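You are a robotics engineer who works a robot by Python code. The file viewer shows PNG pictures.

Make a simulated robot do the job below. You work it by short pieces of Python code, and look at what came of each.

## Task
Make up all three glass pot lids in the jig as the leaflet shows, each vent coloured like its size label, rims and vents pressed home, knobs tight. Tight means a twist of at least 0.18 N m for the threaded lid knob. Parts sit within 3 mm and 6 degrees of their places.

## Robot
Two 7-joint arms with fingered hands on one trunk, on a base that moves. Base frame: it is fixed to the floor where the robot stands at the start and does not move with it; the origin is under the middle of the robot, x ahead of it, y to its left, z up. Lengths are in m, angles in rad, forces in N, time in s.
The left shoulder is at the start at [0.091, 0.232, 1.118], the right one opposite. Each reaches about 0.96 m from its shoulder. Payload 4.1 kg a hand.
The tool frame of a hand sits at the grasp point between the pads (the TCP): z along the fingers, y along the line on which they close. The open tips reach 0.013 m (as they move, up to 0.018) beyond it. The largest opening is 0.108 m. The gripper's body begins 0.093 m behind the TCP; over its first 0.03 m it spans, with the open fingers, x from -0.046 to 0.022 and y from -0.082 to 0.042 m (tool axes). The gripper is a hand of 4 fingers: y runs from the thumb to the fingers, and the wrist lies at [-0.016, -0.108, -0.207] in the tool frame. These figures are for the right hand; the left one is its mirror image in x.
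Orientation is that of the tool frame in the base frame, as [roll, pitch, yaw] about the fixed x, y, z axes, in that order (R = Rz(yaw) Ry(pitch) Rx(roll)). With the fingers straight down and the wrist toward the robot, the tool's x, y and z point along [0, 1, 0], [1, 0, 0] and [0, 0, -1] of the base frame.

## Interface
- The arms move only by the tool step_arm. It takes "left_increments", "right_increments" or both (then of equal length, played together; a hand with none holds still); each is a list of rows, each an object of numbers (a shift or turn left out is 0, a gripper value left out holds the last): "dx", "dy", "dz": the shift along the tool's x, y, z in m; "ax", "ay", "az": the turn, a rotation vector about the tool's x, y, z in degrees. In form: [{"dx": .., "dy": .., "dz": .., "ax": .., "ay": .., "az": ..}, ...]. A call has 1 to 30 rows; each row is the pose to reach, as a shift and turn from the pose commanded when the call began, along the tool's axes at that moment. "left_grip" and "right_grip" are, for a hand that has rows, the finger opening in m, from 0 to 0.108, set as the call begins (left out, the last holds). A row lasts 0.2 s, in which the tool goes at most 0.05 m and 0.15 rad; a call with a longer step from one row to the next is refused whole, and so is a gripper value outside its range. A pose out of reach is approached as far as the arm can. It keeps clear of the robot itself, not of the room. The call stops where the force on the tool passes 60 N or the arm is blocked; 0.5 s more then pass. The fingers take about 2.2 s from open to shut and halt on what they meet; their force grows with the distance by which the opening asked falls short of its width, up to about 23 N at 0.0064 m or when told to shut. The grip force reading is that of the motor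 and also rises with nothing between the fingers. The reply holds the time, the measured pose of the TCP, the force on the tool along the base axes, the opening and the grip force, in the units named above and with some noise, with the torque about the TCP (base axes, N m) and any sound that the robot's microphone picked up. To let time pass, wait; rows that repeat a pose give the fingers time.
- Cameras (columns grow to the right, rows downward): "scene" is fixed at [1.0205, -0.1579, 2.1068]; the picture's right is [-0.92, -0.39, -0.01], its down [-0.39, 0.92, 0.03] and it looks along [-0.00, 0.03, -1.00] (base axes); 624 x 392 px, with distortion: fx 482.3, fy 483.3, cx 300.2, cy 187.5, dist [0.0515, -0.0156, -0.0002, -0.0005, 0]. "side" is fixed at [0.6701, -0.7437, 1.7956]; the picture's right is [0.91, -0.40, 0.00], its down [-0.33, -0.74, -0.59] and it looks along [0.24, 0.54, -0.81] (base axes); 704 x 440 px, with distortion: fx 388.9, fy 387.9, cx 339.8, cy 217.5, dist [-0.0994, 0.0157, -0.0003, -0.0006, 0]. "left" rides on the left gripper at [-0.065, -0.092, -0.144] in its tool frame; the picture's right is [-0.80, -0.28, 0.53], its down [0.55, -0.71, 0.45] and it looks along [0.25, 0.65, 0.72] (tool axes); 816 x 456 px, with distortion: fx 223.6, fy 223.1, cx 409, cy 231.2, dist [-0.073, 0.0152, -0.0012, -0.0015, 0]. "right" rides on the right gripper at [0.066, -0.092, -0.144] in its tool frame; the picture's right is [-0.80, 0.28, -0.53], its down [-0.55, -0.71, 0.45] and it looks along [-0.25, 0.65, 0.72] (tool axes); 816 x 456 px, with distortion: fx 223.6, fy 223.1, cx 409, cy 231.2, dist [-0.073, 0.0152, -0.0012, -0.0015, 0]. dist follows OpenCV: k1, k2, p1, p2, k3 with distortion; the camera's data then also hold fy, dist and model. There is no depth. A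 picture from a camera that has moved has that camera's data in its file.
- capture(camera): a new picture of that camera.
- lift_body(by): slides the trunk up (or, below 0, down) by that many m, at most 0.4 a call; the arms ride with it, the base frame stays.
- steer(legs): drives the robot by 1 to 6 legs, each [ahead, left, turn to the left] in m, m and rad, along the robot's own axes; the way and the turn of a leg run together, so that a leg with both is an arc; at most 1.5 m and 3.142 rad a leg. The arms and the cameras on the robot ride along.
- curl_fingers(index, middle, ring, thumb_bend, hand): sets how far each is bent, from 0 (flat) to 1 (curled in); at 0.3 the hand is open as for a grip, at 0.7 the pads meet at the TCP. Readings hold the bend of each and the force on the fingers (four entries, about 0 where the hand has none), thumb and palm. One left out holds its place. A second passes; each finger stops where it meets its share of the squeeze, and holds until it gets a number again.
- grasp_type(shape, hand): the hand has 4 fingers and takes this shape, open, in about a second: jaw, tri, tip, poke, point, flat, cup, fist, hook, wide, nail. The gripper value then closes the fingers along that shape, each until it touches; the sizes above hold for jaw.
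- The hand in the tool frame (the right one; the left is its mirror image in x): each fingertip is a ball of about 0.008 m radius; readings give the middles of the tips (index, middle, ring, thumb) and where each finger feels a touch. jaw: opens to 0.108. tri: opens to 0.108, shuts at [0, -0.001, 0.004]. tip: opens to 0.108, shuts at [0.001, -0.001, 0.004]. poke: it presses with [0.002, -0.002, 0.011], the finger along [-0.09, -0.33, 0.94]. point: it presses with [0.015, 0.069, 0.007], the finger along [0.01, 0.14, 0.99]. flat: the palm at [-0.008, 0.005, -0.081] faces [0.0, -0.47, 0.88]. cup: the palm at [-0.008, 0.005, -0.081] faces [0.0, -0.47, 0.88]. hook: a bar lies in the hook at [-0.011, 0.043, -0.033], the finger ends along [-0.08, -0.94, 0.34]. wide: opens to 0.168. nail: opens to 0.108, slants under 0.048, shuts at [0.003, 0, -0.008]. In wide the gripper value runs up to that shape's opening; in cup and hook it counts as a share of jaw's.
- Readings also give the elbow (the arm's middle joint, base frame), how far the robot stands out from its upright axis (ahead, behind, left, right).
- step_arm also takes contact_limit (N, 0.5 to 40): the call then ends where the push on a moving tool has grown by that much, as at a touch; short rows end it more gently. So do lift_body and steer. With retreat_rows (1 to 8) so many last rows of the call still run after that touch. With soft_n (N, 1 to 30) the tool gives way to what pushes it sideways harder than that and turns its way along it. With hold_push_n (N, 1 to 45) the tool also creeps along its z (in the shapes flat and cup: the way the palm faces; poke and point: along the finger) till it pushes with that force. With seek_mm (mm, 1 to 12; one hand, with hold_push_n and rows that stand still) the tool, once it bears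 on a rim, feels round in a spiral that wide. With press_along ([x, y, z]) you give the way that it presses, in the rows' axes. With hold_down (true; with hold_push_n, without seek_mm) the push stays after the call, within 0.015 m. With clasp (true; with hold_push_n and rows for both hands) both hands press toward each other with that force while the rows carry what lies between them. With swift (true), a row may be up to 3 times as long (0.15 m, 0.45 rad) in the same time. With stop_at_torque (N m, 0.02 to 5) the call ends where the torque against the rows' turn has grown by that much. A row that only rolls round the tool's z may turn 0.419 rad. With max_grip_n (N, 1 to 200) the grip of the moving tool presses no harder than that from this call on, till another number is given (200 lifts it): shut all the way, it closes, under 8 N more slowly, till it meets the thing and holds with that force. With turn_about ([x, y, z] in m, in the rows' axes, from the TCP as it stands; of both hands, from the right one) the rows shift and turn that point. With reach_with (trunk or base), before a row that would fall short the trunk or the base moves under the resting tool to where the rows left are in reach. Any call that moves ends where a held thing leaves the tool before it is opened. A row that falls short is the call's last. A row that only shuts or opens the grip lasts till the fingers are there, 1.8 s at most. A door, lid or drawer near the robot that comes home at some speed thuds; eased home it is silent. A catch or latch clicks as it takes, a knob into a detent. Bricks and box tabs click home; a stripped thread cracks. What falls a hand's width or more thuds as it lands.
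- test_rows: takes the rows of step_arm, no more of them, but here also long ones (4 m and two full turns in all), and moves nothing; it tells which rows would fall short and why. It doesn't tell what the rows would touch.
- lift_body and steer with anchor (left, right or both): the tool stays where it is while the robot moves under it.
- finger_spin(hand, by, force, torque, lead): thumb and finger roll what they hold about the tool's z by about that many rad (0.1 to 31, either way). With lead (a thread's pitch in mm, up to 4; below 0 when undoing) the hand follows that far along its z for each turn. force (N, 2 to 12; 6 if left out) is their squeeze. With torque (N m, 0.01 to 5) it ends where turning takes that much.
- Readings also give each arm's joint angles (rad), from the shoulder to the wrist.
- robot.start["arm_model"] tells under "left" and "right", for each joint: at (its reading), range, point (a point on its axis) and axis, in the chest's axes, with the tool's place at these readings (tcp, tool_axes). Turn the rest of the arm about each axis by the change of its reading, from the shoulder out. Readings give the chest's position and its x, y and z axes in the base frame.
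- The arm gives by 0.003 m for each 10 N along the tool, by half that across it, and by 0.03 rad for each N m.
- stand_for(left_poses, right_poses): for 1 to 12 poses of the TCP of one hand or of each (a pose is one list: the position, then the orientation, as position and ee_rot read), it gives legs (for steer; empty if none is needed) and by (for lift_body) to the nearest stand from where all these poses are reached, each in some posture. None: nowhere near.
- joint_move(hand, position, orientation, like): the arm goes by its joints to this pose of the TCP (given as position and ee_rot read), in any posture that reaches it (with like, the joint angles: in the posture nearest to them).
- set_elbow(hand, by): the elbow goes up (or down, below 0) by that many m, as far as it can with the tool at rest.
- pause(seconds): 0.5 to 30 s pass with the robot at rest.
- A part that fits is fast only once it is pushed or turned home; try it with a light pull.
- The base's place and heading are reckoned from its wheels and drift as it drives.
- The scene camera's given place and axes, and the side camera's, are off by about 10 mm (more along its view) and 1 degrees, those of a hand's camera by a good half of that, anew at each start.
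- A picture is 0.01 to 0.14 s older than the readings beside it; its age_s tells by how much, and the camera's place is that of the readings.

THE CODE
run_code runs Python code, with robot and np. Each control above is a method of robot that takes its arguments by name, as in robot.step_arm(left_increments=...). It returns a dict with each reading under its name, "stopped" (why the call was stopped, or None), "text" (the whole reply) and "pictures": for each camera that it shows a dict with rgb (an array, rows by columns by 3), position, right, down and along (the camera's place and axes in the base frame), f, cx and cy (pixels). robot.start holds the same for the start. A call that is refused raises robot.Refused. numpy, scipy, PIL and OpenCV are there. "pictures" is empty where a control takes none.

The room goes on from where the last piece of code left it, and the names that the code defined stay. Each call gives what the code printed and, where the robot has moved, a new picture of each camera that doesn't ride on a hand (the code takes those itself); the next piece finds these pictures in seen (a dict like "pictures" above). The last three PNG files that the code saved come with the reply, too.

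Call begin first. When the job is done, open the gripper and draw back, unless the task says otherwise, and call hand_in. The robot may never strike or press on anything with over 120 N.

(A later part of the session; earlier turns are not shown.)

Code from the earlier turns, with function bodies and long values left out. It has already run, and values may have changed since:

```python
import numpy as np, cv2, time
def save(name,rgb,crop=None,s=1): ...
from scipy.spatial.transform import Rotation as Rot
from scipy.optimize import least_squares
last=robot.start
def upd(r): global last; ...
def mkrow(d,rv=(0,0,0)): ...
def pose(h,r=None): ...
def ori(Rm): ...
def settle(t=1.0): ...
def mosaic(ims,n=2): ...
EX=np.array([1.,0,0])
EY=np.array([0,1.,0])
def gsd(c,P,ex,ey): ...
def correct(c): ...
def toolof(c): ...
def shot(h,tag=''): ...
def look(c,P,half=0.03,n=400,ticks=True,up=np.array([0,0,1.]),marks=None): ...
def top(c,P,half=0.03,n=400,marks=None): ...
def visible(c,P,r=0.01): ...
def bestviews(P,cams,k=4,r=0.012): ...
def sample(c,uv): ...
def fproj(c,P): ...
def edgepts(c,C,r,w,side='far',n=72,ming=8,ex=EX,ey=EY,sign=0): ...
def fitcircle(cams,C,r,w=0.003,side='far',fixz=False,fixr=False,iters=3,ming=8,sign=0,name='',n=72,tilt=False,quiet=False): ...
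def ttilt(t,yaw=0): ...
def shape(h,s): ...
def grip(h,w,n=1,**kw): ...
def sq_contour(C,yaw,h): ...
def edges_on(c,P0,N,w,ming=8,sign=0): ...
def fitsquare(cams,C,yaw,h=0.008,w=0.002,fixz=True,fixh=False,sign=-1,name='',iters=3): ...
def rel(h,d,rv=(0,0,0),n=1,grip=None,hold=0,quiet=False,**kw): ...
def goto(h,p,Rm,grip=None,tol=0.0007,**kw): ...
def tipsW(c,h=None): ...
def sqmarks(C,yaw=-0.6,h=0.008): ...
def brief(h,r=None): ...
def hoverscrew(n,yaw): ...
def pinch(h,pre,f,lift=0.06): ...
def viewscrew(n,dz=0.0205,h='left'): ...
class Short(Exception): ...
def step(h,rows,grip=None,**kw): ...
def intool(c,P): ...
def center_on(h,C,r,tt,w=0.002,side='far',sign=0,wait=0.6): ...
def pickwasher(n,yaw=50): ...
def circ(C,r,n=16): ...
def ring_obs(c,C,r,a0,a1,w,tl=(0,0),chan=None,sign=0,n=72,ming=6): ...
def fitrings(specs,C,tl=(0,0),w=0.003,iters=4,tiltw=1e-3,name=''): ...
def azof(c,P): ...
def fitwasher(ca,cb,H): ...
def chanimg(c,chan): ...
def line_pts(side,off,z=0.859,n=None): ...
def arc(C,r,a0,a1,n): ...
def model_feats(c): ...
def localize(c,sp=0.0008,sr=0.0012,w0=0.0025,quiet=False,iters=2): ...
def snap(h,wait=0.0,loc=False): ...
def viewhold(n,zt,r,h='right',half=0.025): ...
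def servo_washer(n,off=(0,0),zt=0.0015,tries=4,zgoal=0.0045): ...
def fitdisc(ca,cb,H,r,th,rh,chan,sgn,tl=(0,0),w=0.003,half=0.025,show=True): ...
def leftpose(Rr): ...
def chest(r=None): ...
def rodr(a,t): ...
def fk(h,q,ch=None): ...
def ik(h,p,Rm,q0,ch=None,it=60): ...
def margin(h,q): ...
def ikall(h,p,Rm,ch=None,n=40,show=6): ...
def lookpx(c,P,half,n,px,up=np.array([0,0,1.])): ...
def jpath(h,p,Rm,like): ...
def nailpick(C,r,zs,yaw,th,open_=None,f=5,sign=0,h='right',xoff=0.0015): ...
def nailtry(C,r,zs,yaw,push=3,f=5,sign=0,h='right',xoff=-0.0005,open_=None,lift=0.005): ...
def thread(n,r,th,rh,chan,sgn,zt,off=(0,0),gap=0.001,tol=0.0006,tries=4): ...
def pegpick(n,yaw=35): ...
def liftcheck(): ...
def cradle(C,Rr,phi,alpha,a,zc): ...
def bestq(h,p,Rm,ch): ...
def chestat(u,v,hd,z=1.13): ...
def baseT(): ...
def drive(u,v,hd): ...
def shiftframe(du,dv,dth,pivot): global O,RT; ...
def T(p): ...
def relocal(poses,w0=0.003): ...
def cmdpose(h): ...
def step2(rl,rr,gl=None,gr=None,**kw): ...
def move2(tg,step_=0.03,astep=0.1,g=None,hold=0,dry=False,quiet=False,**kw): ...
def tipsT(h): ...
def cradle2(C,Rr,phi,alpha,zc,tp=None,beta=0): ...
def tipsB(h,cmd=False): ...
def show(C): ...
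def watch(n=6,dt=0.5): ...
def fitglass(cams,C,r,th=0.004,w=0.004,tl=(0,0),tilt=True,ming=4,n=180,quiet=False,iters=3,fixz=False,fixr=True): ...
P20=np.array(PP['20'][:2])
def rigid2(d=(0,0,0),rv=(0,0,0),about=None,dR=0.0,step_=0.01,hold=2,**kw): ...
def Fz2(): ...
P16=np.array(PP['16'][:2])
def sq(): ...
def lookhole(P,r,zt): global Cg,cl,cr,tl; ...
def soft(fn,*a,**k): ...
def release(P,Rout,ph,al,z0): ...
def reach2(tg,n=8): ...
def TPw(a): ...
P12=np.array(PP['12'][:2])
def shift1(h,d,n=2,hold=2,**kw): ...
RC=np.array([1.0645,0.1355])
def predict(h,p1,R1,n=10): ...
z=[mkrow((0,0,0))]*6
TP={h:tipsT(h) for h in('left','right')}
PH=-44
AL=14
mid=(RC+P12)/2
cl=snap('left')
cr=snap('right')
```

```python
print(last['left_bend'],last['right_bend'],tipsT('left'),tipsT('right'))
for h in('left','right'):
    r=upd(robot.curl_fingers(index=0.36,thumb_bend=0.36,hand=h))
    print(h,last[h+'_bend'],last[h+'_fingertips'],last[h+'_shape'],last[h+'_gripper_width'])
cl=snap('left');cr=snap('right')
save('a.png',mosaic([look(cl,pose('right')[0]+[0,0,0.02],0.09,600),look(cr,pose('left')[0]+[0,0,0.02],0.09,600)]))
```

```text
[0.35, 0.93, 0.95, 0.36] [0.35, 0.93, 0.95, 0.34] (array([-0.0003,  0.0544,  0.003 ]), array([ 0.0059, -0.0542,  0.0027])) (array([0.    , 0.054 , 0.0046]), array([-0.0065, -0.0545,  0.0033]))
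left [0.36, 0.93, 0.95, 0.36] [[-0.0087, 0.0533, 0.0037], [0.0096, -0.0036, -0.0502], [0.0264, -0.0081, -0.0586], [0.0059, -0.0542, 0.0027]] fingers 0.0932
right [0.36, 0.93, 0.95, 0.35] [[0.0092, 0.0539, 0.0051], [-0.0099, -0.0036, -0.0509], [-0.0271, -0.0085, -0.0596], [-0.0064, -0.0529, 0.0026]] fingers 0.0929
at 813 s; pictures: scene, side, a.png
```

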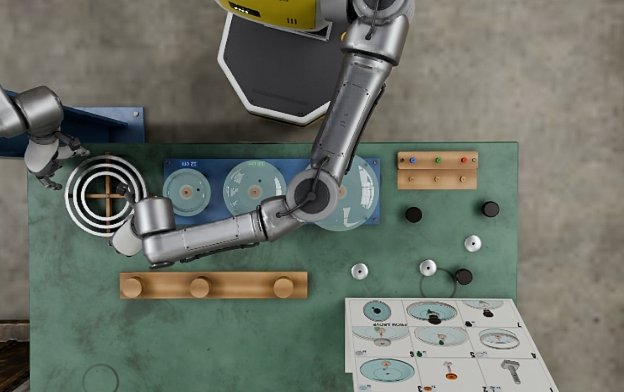

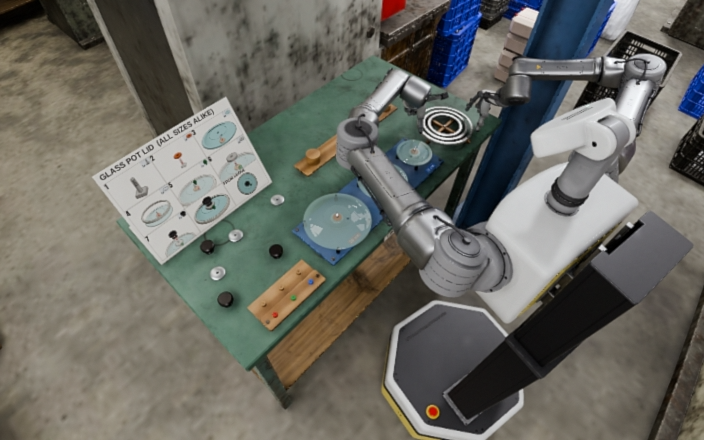

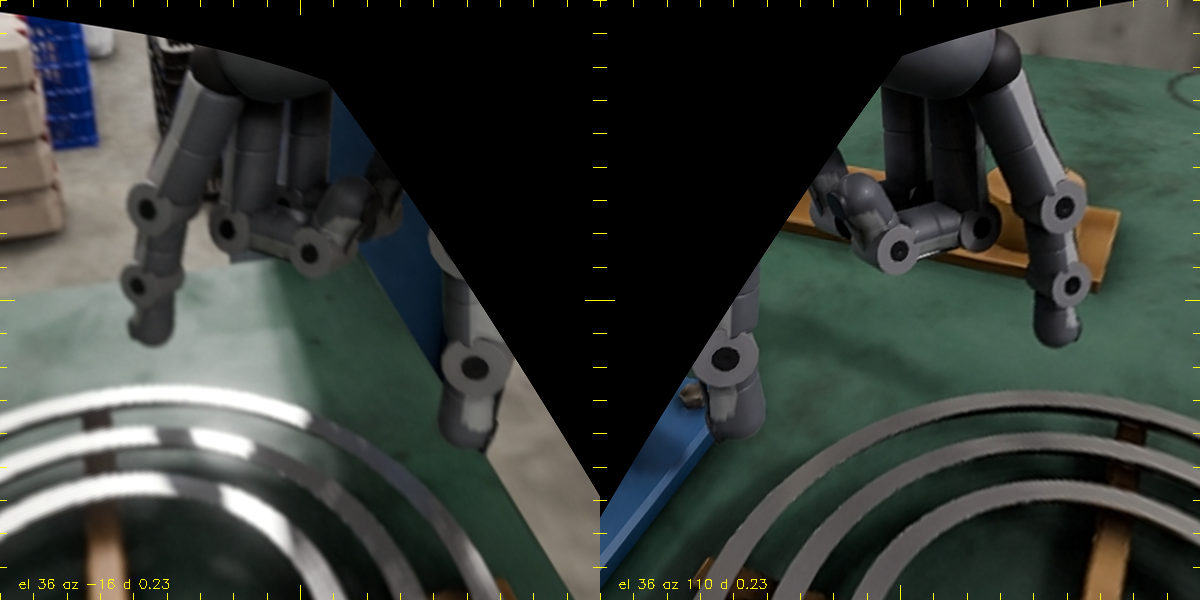

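```python
TP={h:tipsT(h) for h in('left','right')}
RC=np.array([1.0655,0.1350]); PH=-45;AL=14
tg=cradle2(RC,0.1145,PH,AL,0.885,TP)
for h in tg: print(h,ori(tg[h][1]))
move2(tg,0.006,0.05,hold=2,quiet=True); show(RC)
move2(cradle2(RC,0.1135,PH,AL,0.8615,TP),0.004,0.05,hold=3,contact_limit=2.5,quiet=True); show(RC)
for RR in np.arange(0.1115,0.104,-0.001):
    move2(cradle2(RC,RR,PH,AL,0.8615,TP),0.001,0.05,hold=3,quiet=True); print('RR',round(RR,4),'sq',round(sq(),2),round(Fz2(),2),last['left_finger forces'],last['right_finger forces'])
    if sq()>4: break
show(RC)
watch(3)
print(last['left_touch'],last['right_touch'])
cl=snap('left');cr=snap('right')
save('a.png',mosaic([look(cl,[*RC,0.872],0.13,600),look(cr,[*RC,0.872],0.13,600)]))
fitcircle([cl,cr],[*RC,0.8725],0.102,0.003,'far',ming=4,n=144,name='outer far',fixr=True,tilt=True)
```

```text
right [ -0.75  14.   -53.56]
left [ -1.41 -14.   -37.03]
left r [0.1163 0.1146] z [0.8848 0.8853] az [106. 162.] F [-0.22 -0.18 -0.06] ff [0.0, 0.0, 0.0, 0.0, 0.1, 0.0] w 0.0932
right r [0.1145 0.1139] z [0.8847 0.8843] az [-17. -73.] F [ 0.54 -0.1  -0.26] ff [0.1, 0.0, 0.1, 0.0, 0.1, 0.0] w 0.0929
left r [0.1141 0.1129] z [0.861  0.8615] az [106. 163.] F [-0.06  0.27 -0.6 ] ff [0.0, 0.0, 0.0, 0.1, 0.1, 0.1] w 0.0932
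right r [0.1138 0.1146] z [0.8602 0.86  ] az [-17. -74.] F [-0.17 -0.07 -0.11] ff [0.1, 0.0, 0.0, 0.0, 0.0, 0.1] w 0.0929
RR 0.1115 sq -0.09 0.19 [0.1, 0.1, 0.0, 0.1, 0.1, 0.0] [0.0, 0.0, 0.1, 0.1, 0.0, 0.0]
RR 0.1105 sq 0.43 0.09 [0.1, 0.0, 0.1, 0.0, 0.2, 0.0] [0.0, 0.1, 0.0, 0.0, 0.1, 0.0]
RR 0.1095 sq 0.44 -0.24 [0.0, 0.1, 0.0, 0.1, 0.1, 0.1] [0.1, 0.0, 0.0, 0.0, 0.1, 0.1]
RR 0.1085 sq 1.41 -0.02 [1.7, 0.0, 0.1, 0.1, 0.5, 0.0] [0.2, 0.0, 0.0, 0.0, 1.4, 0.0]
RR 0.1075 sq 2.67 -0.38 [2.9, 0.0, 0.0, 0.1, 0.9, 0.0] [1.5, 0.0, 0.2, 0.1, 1.7, 0.0]
left t 824.4 p [0.9971 0.2053 0.8643] ori [ -1.52 -13.98 -36.4 ] F [-1.3  0.7  1. ] T [-0.01  0.    0.03] w 0.0923 gf 0.3 stop stopped in row 5 (right hand): the held thing left the tool; the commanded pose is now the measured one
right t 824.4 p [1.1328 0.0663 0.8646] ori [ -0.78  14.09 -54.39] F [ 0.2 -0.5 -0.2] T [-0.02  0.04  0.01] w 0.0981 gf 1.6 stop stopped in row 5 (right hand): the held thing left the tool; the commanded pose is now the measured one
Traceback (most recent call last):
  File "code140", line 8, in <module>
    move2(cradle2(RC,RR,PH,AL,0.8615,TP),0.001,0.05,hold=3,quiet=True); print('RR',round(RR,4),'sq',round(sq(),2),round(Fz2(),2),last['left_finger forces'],last['right_finger forces'])
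    ~~~~~^^^^^^^^^^^^^^^^^^^^^^^^^^^^^^^^^^^^^^^^^^^^^^^^^^^^^^^^^^^^^
  File "code95", line 27, in move2
    r=step2(rows['left'],rows['right'],g,g,**kw)
  File "code95", line 15, in step2
    if r['stopped'] and 'contact_limit' not in kw: brief('left');brief('right');raise Short(r['stopped'])
                                                                                ^^^^^^^^^^^^^^^^^^^^^^^^^
Short: stopped in row 5 (right hand): the held thing left the tool; the commanded pose is now the measured one
at 824 s; pictures: scene, side
```

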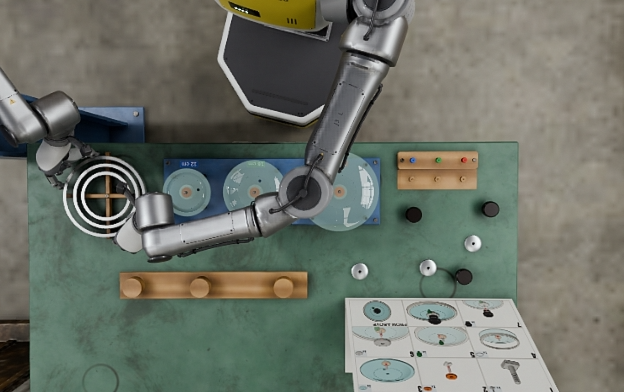

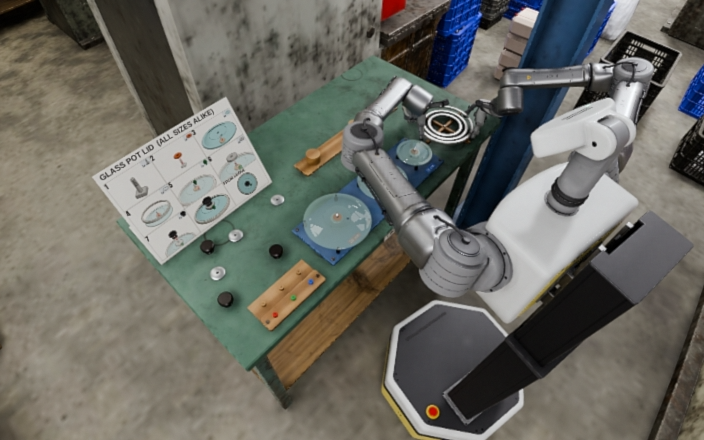

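```python
show(RC)
print(last['left_bend'],last['right_bend'],tipsT('left'),tipsT('right'))
print(last['left_touch'],last['right_touch'])
watch(4)
cl=snap('left');cr=snap('right')
save('a.png',mosaic([look(cl,[*RC,0.872],0.13,600),look(cr,[*RC,0.872],0.13,600)]))
fitcircle([cl,cr],[*RC,0.8725],0.102,0.004,'far',ming=4,n=144,name='outer far',fixr=True,tilt=True)
```

```text
left r [0.1102 0.1097] z [0.8601 0.8616] az [105. 164.] F [-4.24  4.54 -0.05] ff [0.7, 0.0, 0.0, 0.0, 0.4, 0.1] w 0.0923
right r [0.1097 0.1079] z [0.8638 0.8615] az [-13. -75.] F [ 4.23 -4.45 -0.18] ff [0.6, 0.0, 0.1, 0.0, 0.9, 0.0] w 0.0981
[0.36, 0.93, 0.95, 0.35] [0.33, 0.93, 0.95, 0.37] (array([-0.0091,  0.0527,  0.0052]), array([ 0.0067, -0.0539,  0.0025])) (array([0.0125, 0.0582, 0.0032]), array([-0.0064, -0.0532,  0.0023]))
[[-0.0145, 0.0497, 0.0009], None, None, [-0.0008, -0.0496, 0.0024]] [[0.0169, 0.0533, -0.0019], None, None, [0.0011, -0.0515, -0.0025]]
825.0 l w0.0936 gf0.6 i0.0562 t-0.0523 ff 1.2 0.3 F[-0.8, 0.5, 0.2] | r w0.0910 gf1.1 i0.0520 t-0.0532 ff 1.4 0.0 F[0.8, -0.2, -0.3] |
825.5 l w0.0937 gf1.6 i0.0501 t-0.0563 ff 2.8 0.0 F[-2.6, 1.6, -0.3] | r w0.0962 gf1.2 i0.0540 t-0.0545 ff 1.9 0.8 F[2.7, -2.3, -0.5] |
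826.0 l w0.0951 gf0.2 i0.0546 t-0.0552 ff 0.3 0.4 F[-0.6, 2.0, 0.2] | r w0.0915 gf0.2 i0.0547 t-0.0500 ff 0.0 0.9 F[0.4, -1.5, -0.0] |
826.5 l w0.0906 gf1.3 i0.0552 t-0.0488 ff 1.2 1.8 F[-1.0, 0.8, -0.0] | r w0.0956 gf1.1 i0.0540 t-0.0549 ff 2.0 0.0 F[0.9, -0.3, -0.0] |
outer far [1.0629 0.1316 0.8696] r 0.1020 views 2 n 203 med 0.49 mm tilt [ 3.16 -1.89]
at 826 s; pictures: scene, side, a.png
```

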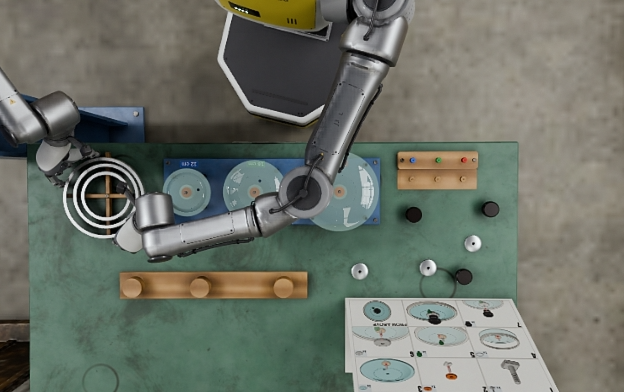

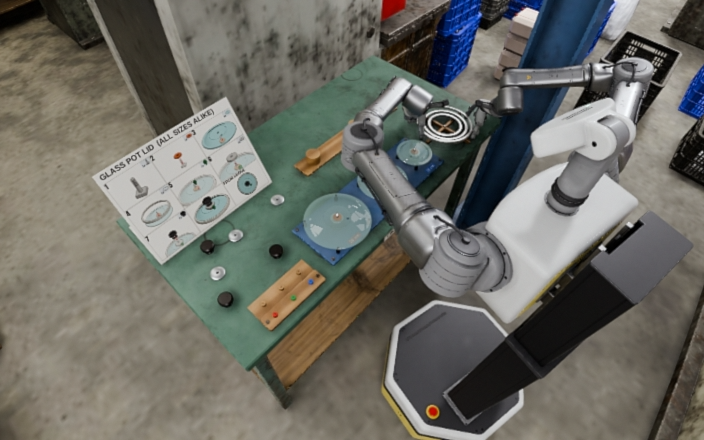

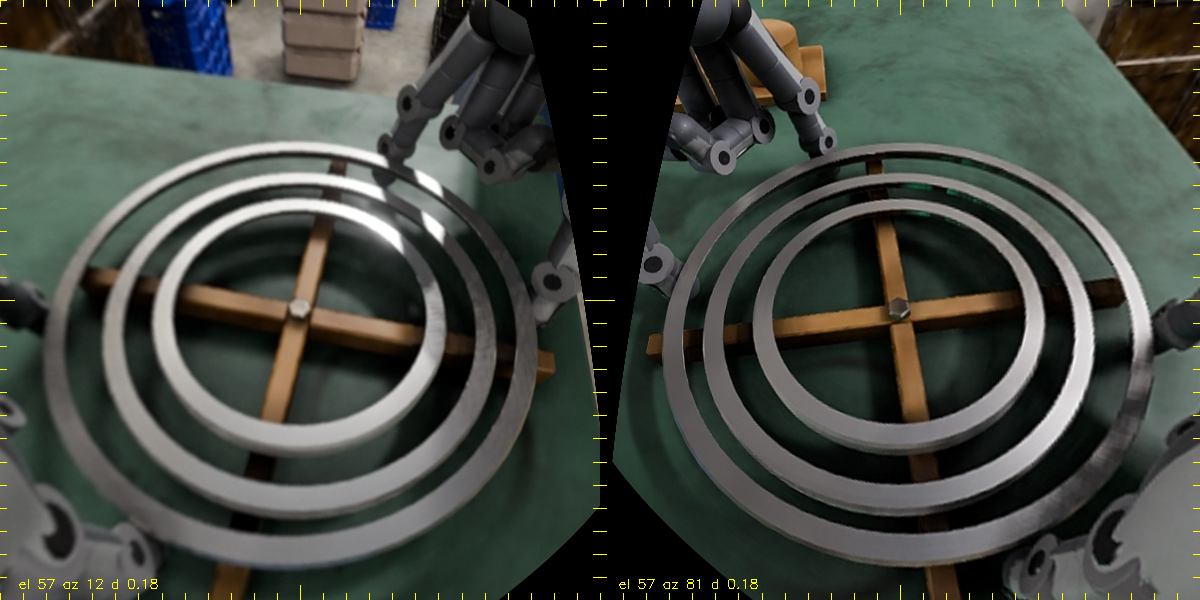

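```python
for i in range(3):
    r=soft(move2,cradle2(RC,0.119,PH,AL,0.863,TP),0.003,0.03,hold=1,quiet=True)
    if r is not None: break
move2(cradle2(RC,0.119,PH,AL,0.89,TP),0.008,0.03,hold=1,quiet=True)
shape('left','tip');shape('right','tip')
step2(z,z,0.094,0.094,max_grip_n=200); settle(0.6)
TP={h:tipsT(h) for h in('left','right')}; print(TP,last['left_gripper_width'],last['right_gripper_width'])
move2(cradle2(RC,0.117,PH,AL,0.888,TP),0.008,0.05,hold=2,quiet=True)
cl=snap('left');cr=snap('right')
save('a.png',mosaic([top(cl,[*RC,0.8725],0.12,600),top(cr,[*RC,0.8725],0.12,600)]))
for r0 in(0.082,0.062): fitcircle([cl,cr],[*RC,0.8725],r0,0.003,'far',ming=4,n=144,name='outer far',fixr=True)
for c in(cl,cr): fitcircle([c],[RC[0]+0.002,RC[1]+0.003,0.8725],0.102,0.004,'far',ming=4,n=144,name='outer far',fixr=True,fixz=True)
```

```text
left t 827.4 p [0.9973 0.2058 0.8658] ori [ -1.64 -13.98 -36.8 ] F [-0.9 -0.1  0. ] T [ 0.03 -0.   -0.02] w 0.0956 gf 0.2 stop stopped in row 3 (left hand): the held thing left the tool; the commanded pose is now the measured one
right t 827.4 p [1.133  0.0664 0.8638] ori [ -0.84  14.15 -54.28] F [-0.4 -0.5  0.7] T [-0.03 -0.02  0.  ] w 0.0928 gf 0.3 stop stopped in row 3 (left hand): the held thing left the tool; the commanded pose is now the measured one
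(released)
{'left': (array([0.0009, 0.055 , 0.0044]), array([ 0.0064, -0.0542,  0.0031])), 'right': (array([0.0006, 0.0545, 0.0048]), array([-0.006 , -0.0543,  0.0033]))} 0.0943 0.0952
outer far [1.065  0.1352 0.8724] r 0.0820 views 2 n 229 med 0.29 mm tilt 
outer far [1.0651 0.1354 0.8721] r 0.0620 views 2 n 206 med 0.26 mm tilt 
outer far [1.0668 0.1376 0.8725] r 0.1020 views 1 n 132 med 0.32 mm tilt 
outer far [1.0668 0.1373 0.8725] r 0.1020 views 1 n 133 med 0.16 mm tilt
at 836 s; pictures: scene, side, a.png
```

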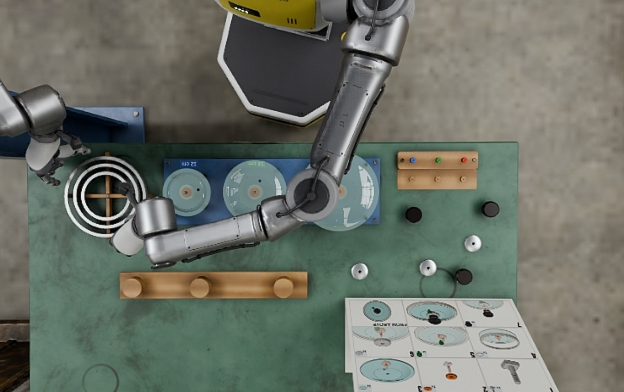

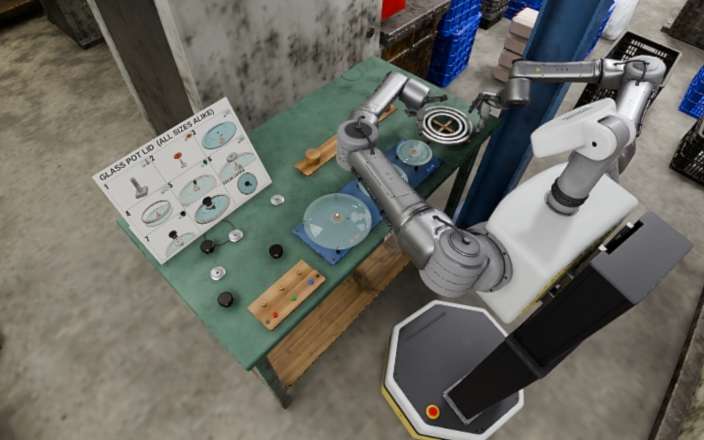

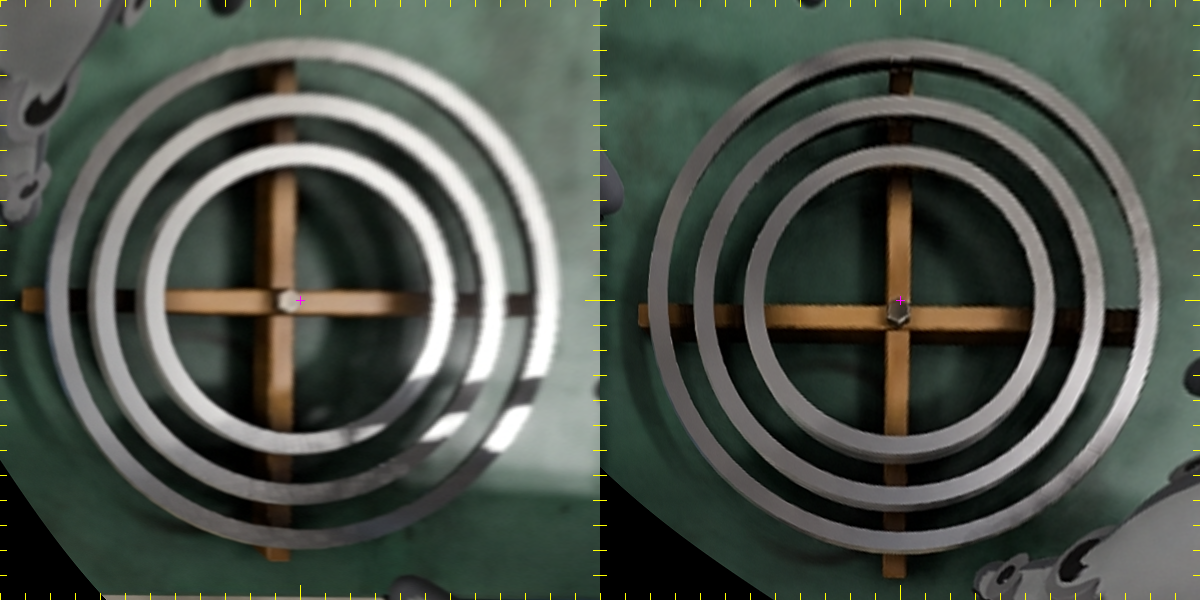

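```python
GC=np.array([1.0668,0.1374]); AL=16
ZC=0.8640
move2(cradle2(GC,0.1135,PH,AL,ZC,TP),0.005,0.05,hold=2,contact_limit=2.5,quiet=True); show(GC)
for RR in (0.1095,0.1075,0.1065,0.1055,0.1045):
    soft(move2,cradle2(GC,RR,PH,AL,ZC,TP),0.001,0.05,hold=2,quiet=True); print('RR',round(RR,4),'sq',round(sq(),2),round(Fz2(),2),last['left_finger forces'],last['right_finger forces'],last['left_gripper_width'],last['right_gripper_width'])
    if sq()>5.5: break
show(GC)
soft(move2,cradle2(GC,RR,PH,AL,ZC+0.005,TP),0.002,0.05,hold=2,quiet=True)
watch(4)
print(last['left_touch'],last['right_touch'])
cl=snap('left');cr=snap('right')
save('a.png',mosaic([look(cl,[*GC,0.875],0.13,600),look(cr,[*GC,0.875],0.13,600)]))
fitcircle([cl,cr],[*GC,0.8775],0.102,0.003,'far',ming=4,n=144,name='outer far',fixr=True,tilt=True)
```

```text
left r [0.1128 0.1119] z [0.8619 0.8617] az [105. 164.] F [ 0.19  0.18 -0.32] ff [0.0, 0.0, 0.0, 0.0, 0.1, 0.0] w 0.0943
right r [0.113  0.1134] z [0.8624 0.8624] az [-17. -74.] F [ 0.19 -0.32 -0.32] ff [0.0, 0.0, 0.0, 0.0, 0.0, 0.0] w 0.0952
RR 0.1095 sq 0.49 0.38 [0.2, 0.0, 0.1, 0.1, 0.4, 0.1] [0.1, 0.0, 0.0, 0.0, 0.4, 0.0] 0.0907 0.0952
RR 0.1075 sq 6.14 0.41 [4.8, 0.1, 0.0, 0.1, 4.5, 0.0] [2.5, 0.0, 0.0, 0.0, 4.1, 0.1] 0.0881 0.0934
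left r [0.1057 0.1039] z [0.863  0.8633] az [109. 160.] F [-4.15  4.58  0.52] ff [4.8, 0.1, 0.0, 0.1, 4.5, 0.0] w 0.0881
right r [0.1113 0.1109] z [0.8624 0.8638] az [-15. -75.] F [ 4.07 -4.56 -0.11] ff [2.5, 0.0, 0.0, 0.0, 4.1, 0.1] w 0.0934
842.5 l w0.0899 gf0.3 i0.0531 t-0.0534 ff 2.7 0.9 F[-2.9, 2.7, 0.1] | r w0.0938 gf0.1 i0.0546 t-0.0549 ff 3.5 1.4 F[2.7, -2.7, -0.3] |
843.0 l w0.0899 gf0.2 i0.0534 t-0.0534 ff 2.8 1.3 F[-2.9, 2.7, -0.2] | r w0.0938 gf0.1 i0.0543 t-0.0549 ff 4.1 1.2 F[2.9, -2.9, -0.3] |
843.5 l w0.0899 gf0.9 i0.0534 t-0.0534 ff 2.9 1.1 F[-3.6, 2.6, -0.2] | r w0.0918 gf0.0 i0.0552 t-0.0536 ff 3.6 1.5 F[3.5, -3.0, -0.6] |
844.0 l w0.0899 gf0.5 i0.0526 t-0.0534 ff 2.7 1.4 F[-3.5, 3.0, -0.3] | r w0.0950 gf0.0 i0.0537 t-0.0554 ff 3.5 1.5 F[3.1, -3.0, -0.2] |
[[-0.0042, 0.05, -0.0008], None, None, [-0.0012, -0.0505, -0.0001]] [[0.0049, 0.0508, 0.0039], None, None, [-0.0007, -0.0506, 0.0034]]
outer far [1.0691 0.1374 0.8785] r 0.1020 views 2 n 222 med 0.50 mm tilt [-0.38  2.59]
at 844 s; pictures: scene, side, a.png
```

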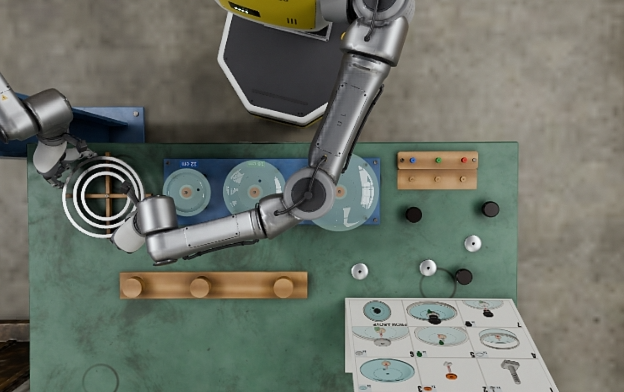

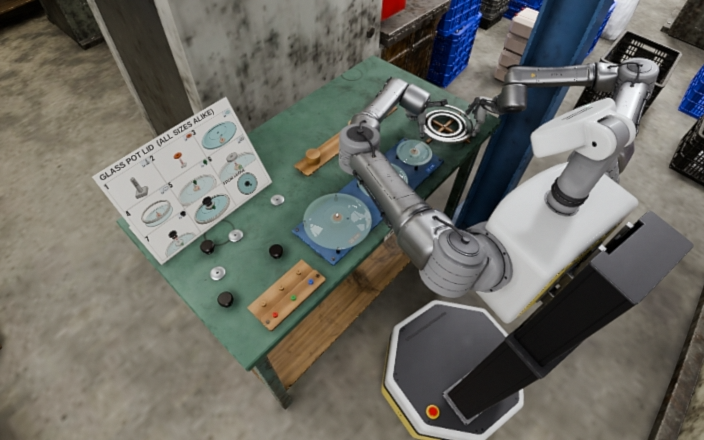

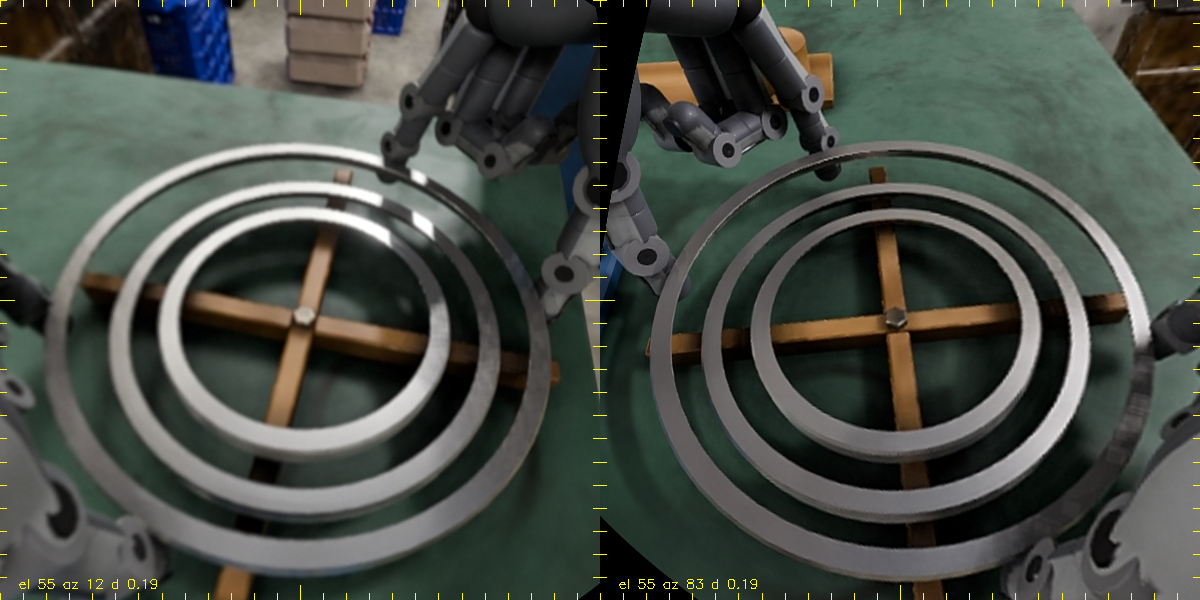

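```python
def carry(wps,lo=4.5,hi=7.5,seg=0.07,step_=0.014):
    """wps: list of (C,phi,zc); first is the present"""
    global RR
    for (C0,p0,z0),(C1,p1,z1) in zip(wps[:-1],wps[1:]):
        C0=np.array(C0,float);C1=np.array(C1,float)
        n=int(max(1,np.ceil(np.hypot(np.linalg.norm(C1-C0),z1-z0)/seg)))
        for i in range(1,n+1):
            k=i/n
            for j in range(2):
                r=soft(move2,cradle2(C0+(C1-C0)*k,RR,p0+(p1-p0)*k,AL,z0+(z1-z0)*k,TP),step_,0.04,hold=2,quiet=True)
                if r is not None: break
                if min(max(last[h+'_finger forces']) for h in('left','right'))<0.3: raise Short('lost')
            s=sq(); print('%.3f %.3f RR %.4f sq %.1f'%(*(C0+(C1-C0)*k),RR,s),[[last[h+'_finger forces'][q] for q in(0,4)] for h in('left','right')],[[None if last[h+'_touch'][q] is None else round(last[h+'_touch'][q][2]*1e3,1) for q in(0,3)] for h in('left','right')],last['left_gripper_width'],last['right_gripper_width'])
            if s<0.7: raise Short('low squeeze')
            if s<lo: RR-=min(0.001,(lo+1-s)*0.0004)
            if s>hi: RR+=min(0.001,(s-hi+1)*0.0003)
RR=0.1066
carry([(GC,PH,ZC+0.005),(GC,PH,0.94),(P12,-33,0.94)])
cl=snap('left');cr=snap('right')
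fitcircle([cl,cr],[*P12,0.95],0.102,0.005,'far',ming=4,n=144,name='outer far',fixr=True,tilt=True)
save('a.png',mosaic([look(cl,[*P12,0.945],0.13,600),look(cr,[*P12,0.945],0.13,600)]))
```

```text
1.067 0.137 RR 0.1066 sq 6.6 [[2.6, 3.8], [4.3, 3.4]] [[-0.4, -0.3], [3.5, 4.7]] 0.09 0.0936
1.067 0.137 RR 0.1066 sq 4.2 [[2.3, 1.8], [2.4, 3.0]] [[-1.5, -0.7], [3.5, 3.7]] 0.09 0.0952
0.998 0.134 RR 0.1061 sq 7.4 [[3.4, 2.8], [3.0, 3.9]] [[-0.2, 0.1], [4.0, 4.3]] 0.0904 0.0951
0.929 0.131 RR 0.1061 sq 7.1 [[2.9, 3.8], [3.0, 3.3]] [[-1.8, -0.9], [2.7, 4.1]] 0.0899 0.0918
0.860 0.128 RR 0.1061 sq 5.3 [[2.7, 2.5], [2.5, 2.5]] [[-0.7, -0.8], [2.6, 4.1]] 0.09 0.0918
outer far [0.8617 0.1305 0.9517] r 0.1020 views 2 n 227 med 0.51 mm tilt [-1.91  1.53]
at 853 s; pictures: scene, side, a.png
```

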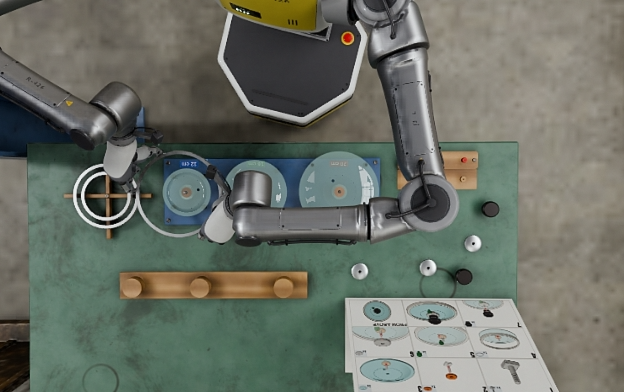

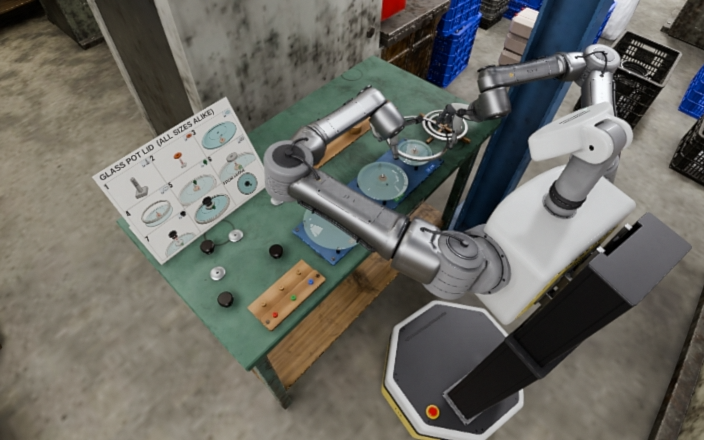

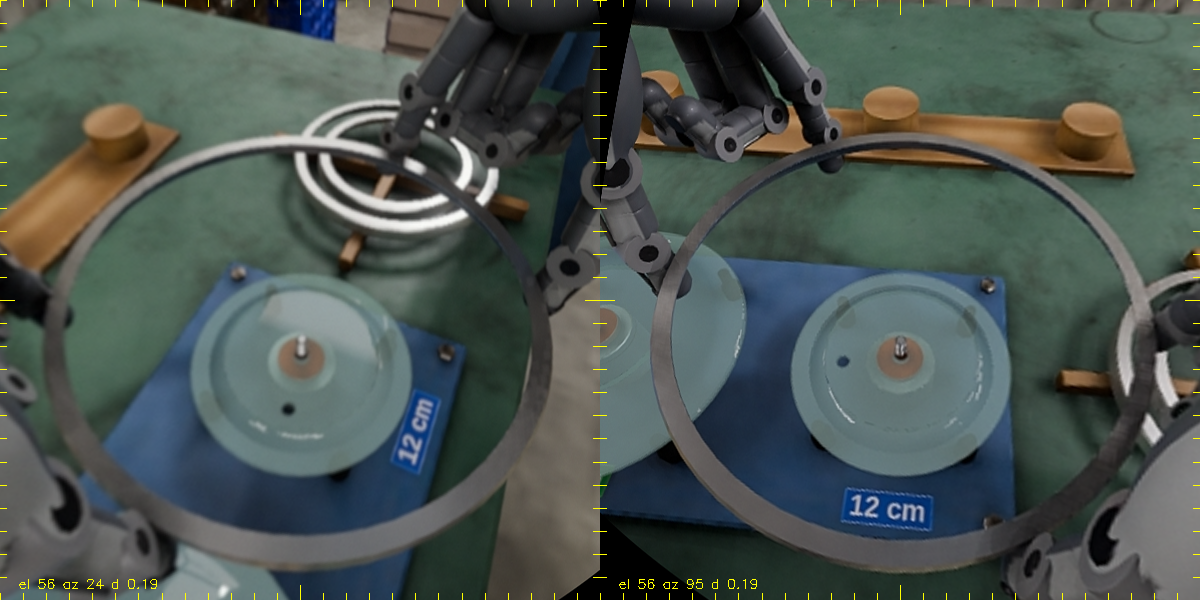

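```python
def fitrim(cams,C,ro,tl=(0,0),w=0.004,iters=4,quiet=False,name='rim',wi=0.008,ming=4):
    C=np.array(C,float); tl=np.array(tl,float)
    def axes(tl):
        Rm=Rot.from_rotvec([tl[0],tl[1],0]).as_matrix(); return Rm[:,0],Rm[:,1],Rm[:,2]
    for it in range(iters):
        o=[];d=[];wt=[];rr=[]; ex,ey,ez=axes(tl)
        for c in cams:
            for side,r in(('far',ro),('near',ro-wi)):
                Pe=edgepts(c,C,r,w if it==0 else max(w/1.6**it,0.0013),side,ming=ming,n=180,ex=ex,ey=ey)
                if len(Pe)<5: continue
                o.append(np.tile(c['position'],(len(Pe),1)));d.append(Pe-c['position']);wt.append(np.full(len(Pe),min(1,0.001/gsd(c,C,EX,EY))));rr.append(np.full(len(Pe),r))
        o=np.vstack(o);d=np.vstack(d);wt=np.concatenate(wt);rr=np.concatenate(rr)
        def f(x):
            ez=axes(x[3:5])[2]; t=((x[:3]-o)@ez)/(d@ez); P=o+d*t[:,None]
            return np.r_[wt*(np.linalg.norm(P-x[:3],axis=1)-rr),x[3:5]*1e-3]
        s=least_squares(f,np.r_[C,tl],loss='cauchy',f_scale=0.0003,x_scale=1e-3); C=s.x[:3];tl=s.x[3:5]
    if not quiet: print(name,C,'tilt',np.degrees(tl).round(2),'n',len(o),'med %.2f'%(1e3*np.median(np.abs(s.fun[:-2]))))
    return C,tl
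def ringpts(C,r,tl,n=72):
    Rm=Rot.from_rotvec([tl[0],tl[1],0]).as_matrix(); a=np.linspace(0,2*np.pi,n,endpoint=False)
    return np.array(C)+r*(np.cos(a)[:,None]*Rm[:,0]+np.sin(a)[:,None]*Rm[:,1])
carry([(P12,-33,0.94),(P16,-19,0.94),(P20,-5,0.94),(P20,-5,0.905)])
PH=-5
cl=snap('left',loc=True);cr=snap('right',loc=True)
ims=[]
for c in(cl,cr):
    Cr,tr=fitrim([c],[P20[0]+0.002,P20[1]+0.002,0.9165],0.102,tl=np.radians([-1,1.5]),w=0.005)
    Cg,tl=fitglass([c],[0.4811,0.1304,0.8865],0.099,w=0.002,tilt=False)
    ims.append(look(c,[*P20,0.90],0.125,800,marks=np.vstack([ringpts(Cr,0.102,tr),ringpts(Cr,0.094,tr)])))
save('a.png',mosaic(ims))
```

```text
0.803 0.128 RR 0.1061 sq 3.3 [[2.5, 1.5], [1.7, 2.1]] [[-1.5, -1.3], [2.6, 3.8]] 0.0903 0.0919
0.747 0.129 RR 0.1052 sq 6.1 [[3.6, 2.9], [2.8, 3.3]] [[-1.0, -1.7], [1.7, 2.7]] 0.0903 0.0921
0.690 0.130 RR 0.1052 sq 7.0 [[3.9, 3.3], [2.9, 4.0]] [[-2.1, -1.4], [1.6, 2.6]] 0.0904 0.0922
0.637 0.130 RR 0.1052 sq 7.2 [[4.1, 3.6], [2.9, 4.7]] [[-2.5, -1.7], [1.7, 2.8]] 0.0904 0.0928
0.585 0.131 RR 0.1052 sq 6.1 [[3.7, 2.8], [2.3, 4.0]] [[-2.3, -1.6], [2.1, 3.1]] 0.0904 0.0927
0.532 0.131 RR 0.1052 sq 4.8 [[2.5, 3.3], [3.0, 2.6]] [[-1.8, -1.4], [1.2, 2.9]] 0.0904 0.0927
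0.480 0.132 RR 0.1052 sq 5.6 [[3.6, 2.1], [2.1, 3.6]] [[-2.6, -2.0], [2.4, 2.8]] 0.0902 0.0927
0.480 0.132 RR 0.1052 sq 5.4 [[3.5, 1.8], [1.9, 3.4]] [[-7.9, -8.1], [1.5, 2.6]] 0.0901 0.0929
loc left dp [-0.1  0.1  0.2] dr [ 0.01 -0.03  0.04] n 115 inl 54
loc right dp [-0.9 -0.3  0.8] dr [0.02 0.03 0.03] n 146 inl 77
rim [0.4788 0.1339 0.9167] tilt [-1.76  2.1 ] n 171 med 0.37
glass [0.4813 0.1311 0.8866] tilt [-0.  0.] r 0.0990 n 184 med 0.42
rim [0.4782 0.1335 0.9142] tilt [-0.33  0.88] n 190 med 0.33
glass [0.4812 0.1305 0.8875] tilt [0. 0.] r 0.0990 n 193 med 0.27
at 864 s; pictures: scene, side, a.png
```

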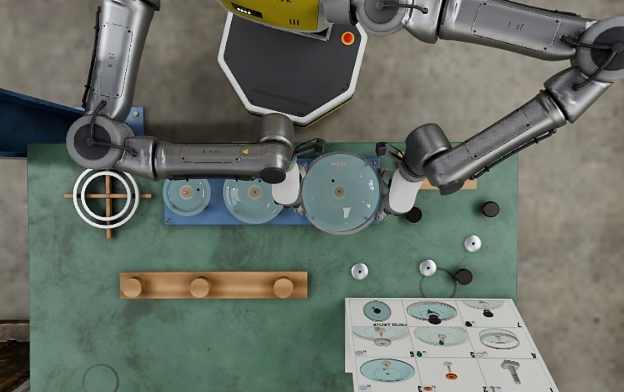

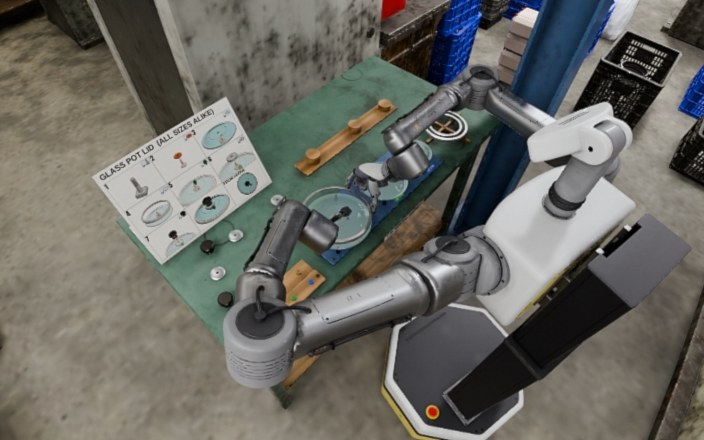

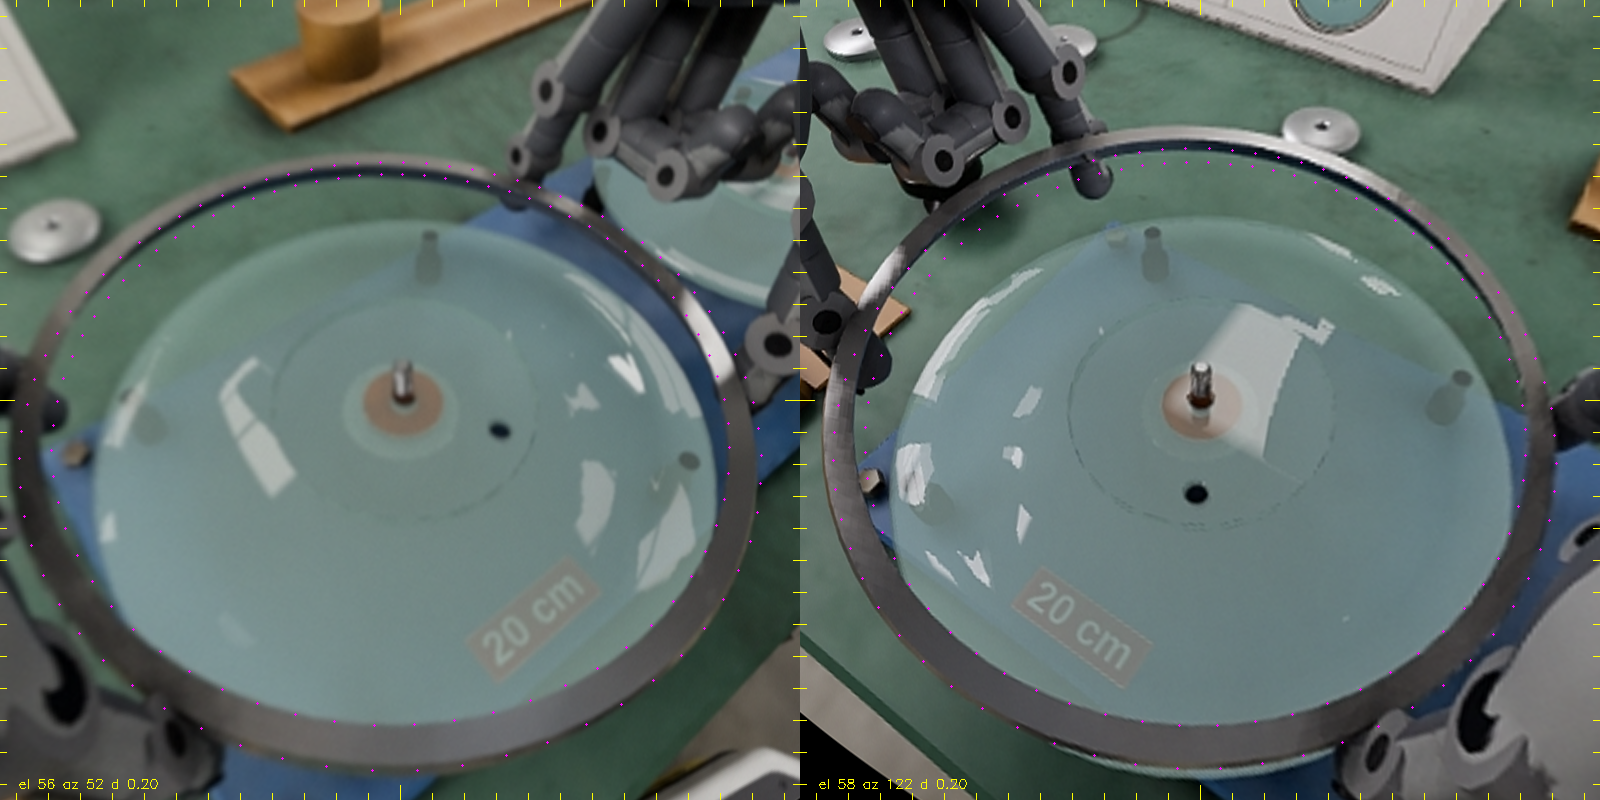

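```python
from scipy.optimize import minimize
def rimscore(cams,x,ro,wi=0.008,sm=0.0006):
    Rm=Rot.from_rotvec([x[3],x[4],0]).as_matrix(); a=np.linspace(0,2*np.pi,120,endpoint=False)
    dirs=np.cos(a)[:,None]*Rm[:,0]+np.sin(a)[:,None]*Rm[:,1]; tot=0
    for c in cams:
        for r,sgn in((ro,1),(ro-wi,-1)):
            P=x[:3]+dirs*r; vd=P-c['position']; vd/=np.linalg.norm(vd,axis=1)[:,None]; f=(dirs*vd).sum(1)
            ok=f*sgn>-0.05
            if ok.sum()<3: continue
            gi,mi=sample(c,fproj(c,(P-dirs*sm*sgn)[ok][None])); go,mo=sample(c,fproj(c,(P+dirs*sm*sgn)[ok][None]))
            gi=gi[0];go=go[0]
            # steel is grey or reddish, the surroundings green or blue
            ci=(gi[:,0]-0.5*(gi[:,1]+gi[:,2])); co=(go[:,0]-0.5*(go[:,1]+go[:,2]))
            tot+=np.sum(np.tanh((ci-co)/12)*(mi[0]&mo[0]))
    return tot
def findrim(cams,C,ro,tl=(0,0),quiet=False,name='rim'):
    x=np.r_[C,tl]; sc=np.array([1e-3]*3+[0.01,0.01])
    for sm in(0.004,0.002,0.001):
        s=minimize(lambda y:-rimscore(cams,y*sc,ro,sm=sm),x/sc,method='Nelder-Mead',options=dict(initial_simplex=np.vstack([x/sc,x/sc+np.eye(5)*sm*600]),xatol=0.1,fatol=0.1,maxfev=300)); x=s.x*sc
    return fitrim(cams,x[:3],ro,x[3:],w=0.0016,iters=3,quiet=quiet,name=name)
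import time;t0=time.time()
Cr,tr=findrim([cl,cr],[0.479,0.133,0.920],0.102,np.radians([-1,3])); print(time.time()-t0)
ims=[]
for c in(cl,cr):
    C1,t1=fitrim([c],Cr,0.102,tr,w=0.0016)
    ims.append(look(c,[*P20,0.90],0.125,800,marks=np.vstack([ringpts(C1,0.102,t1),ringpts(C1,0.094,t1)])))
save('a.png',mosaic(ims))
```

```text
rim [0.4789 0.1337 0.9193] tilt [0.56 4.1 ] n 398 med 0.25
0.5309441089630127
rim [0.4792 0.1336 0.9191] tilt [0.77 4.01] n 200 med 0.25
rim [0.4786 0.1335 0.9188] tilt [0.91 4.25] n 206 med 0.16
at 864 s; pictures: a.png
```

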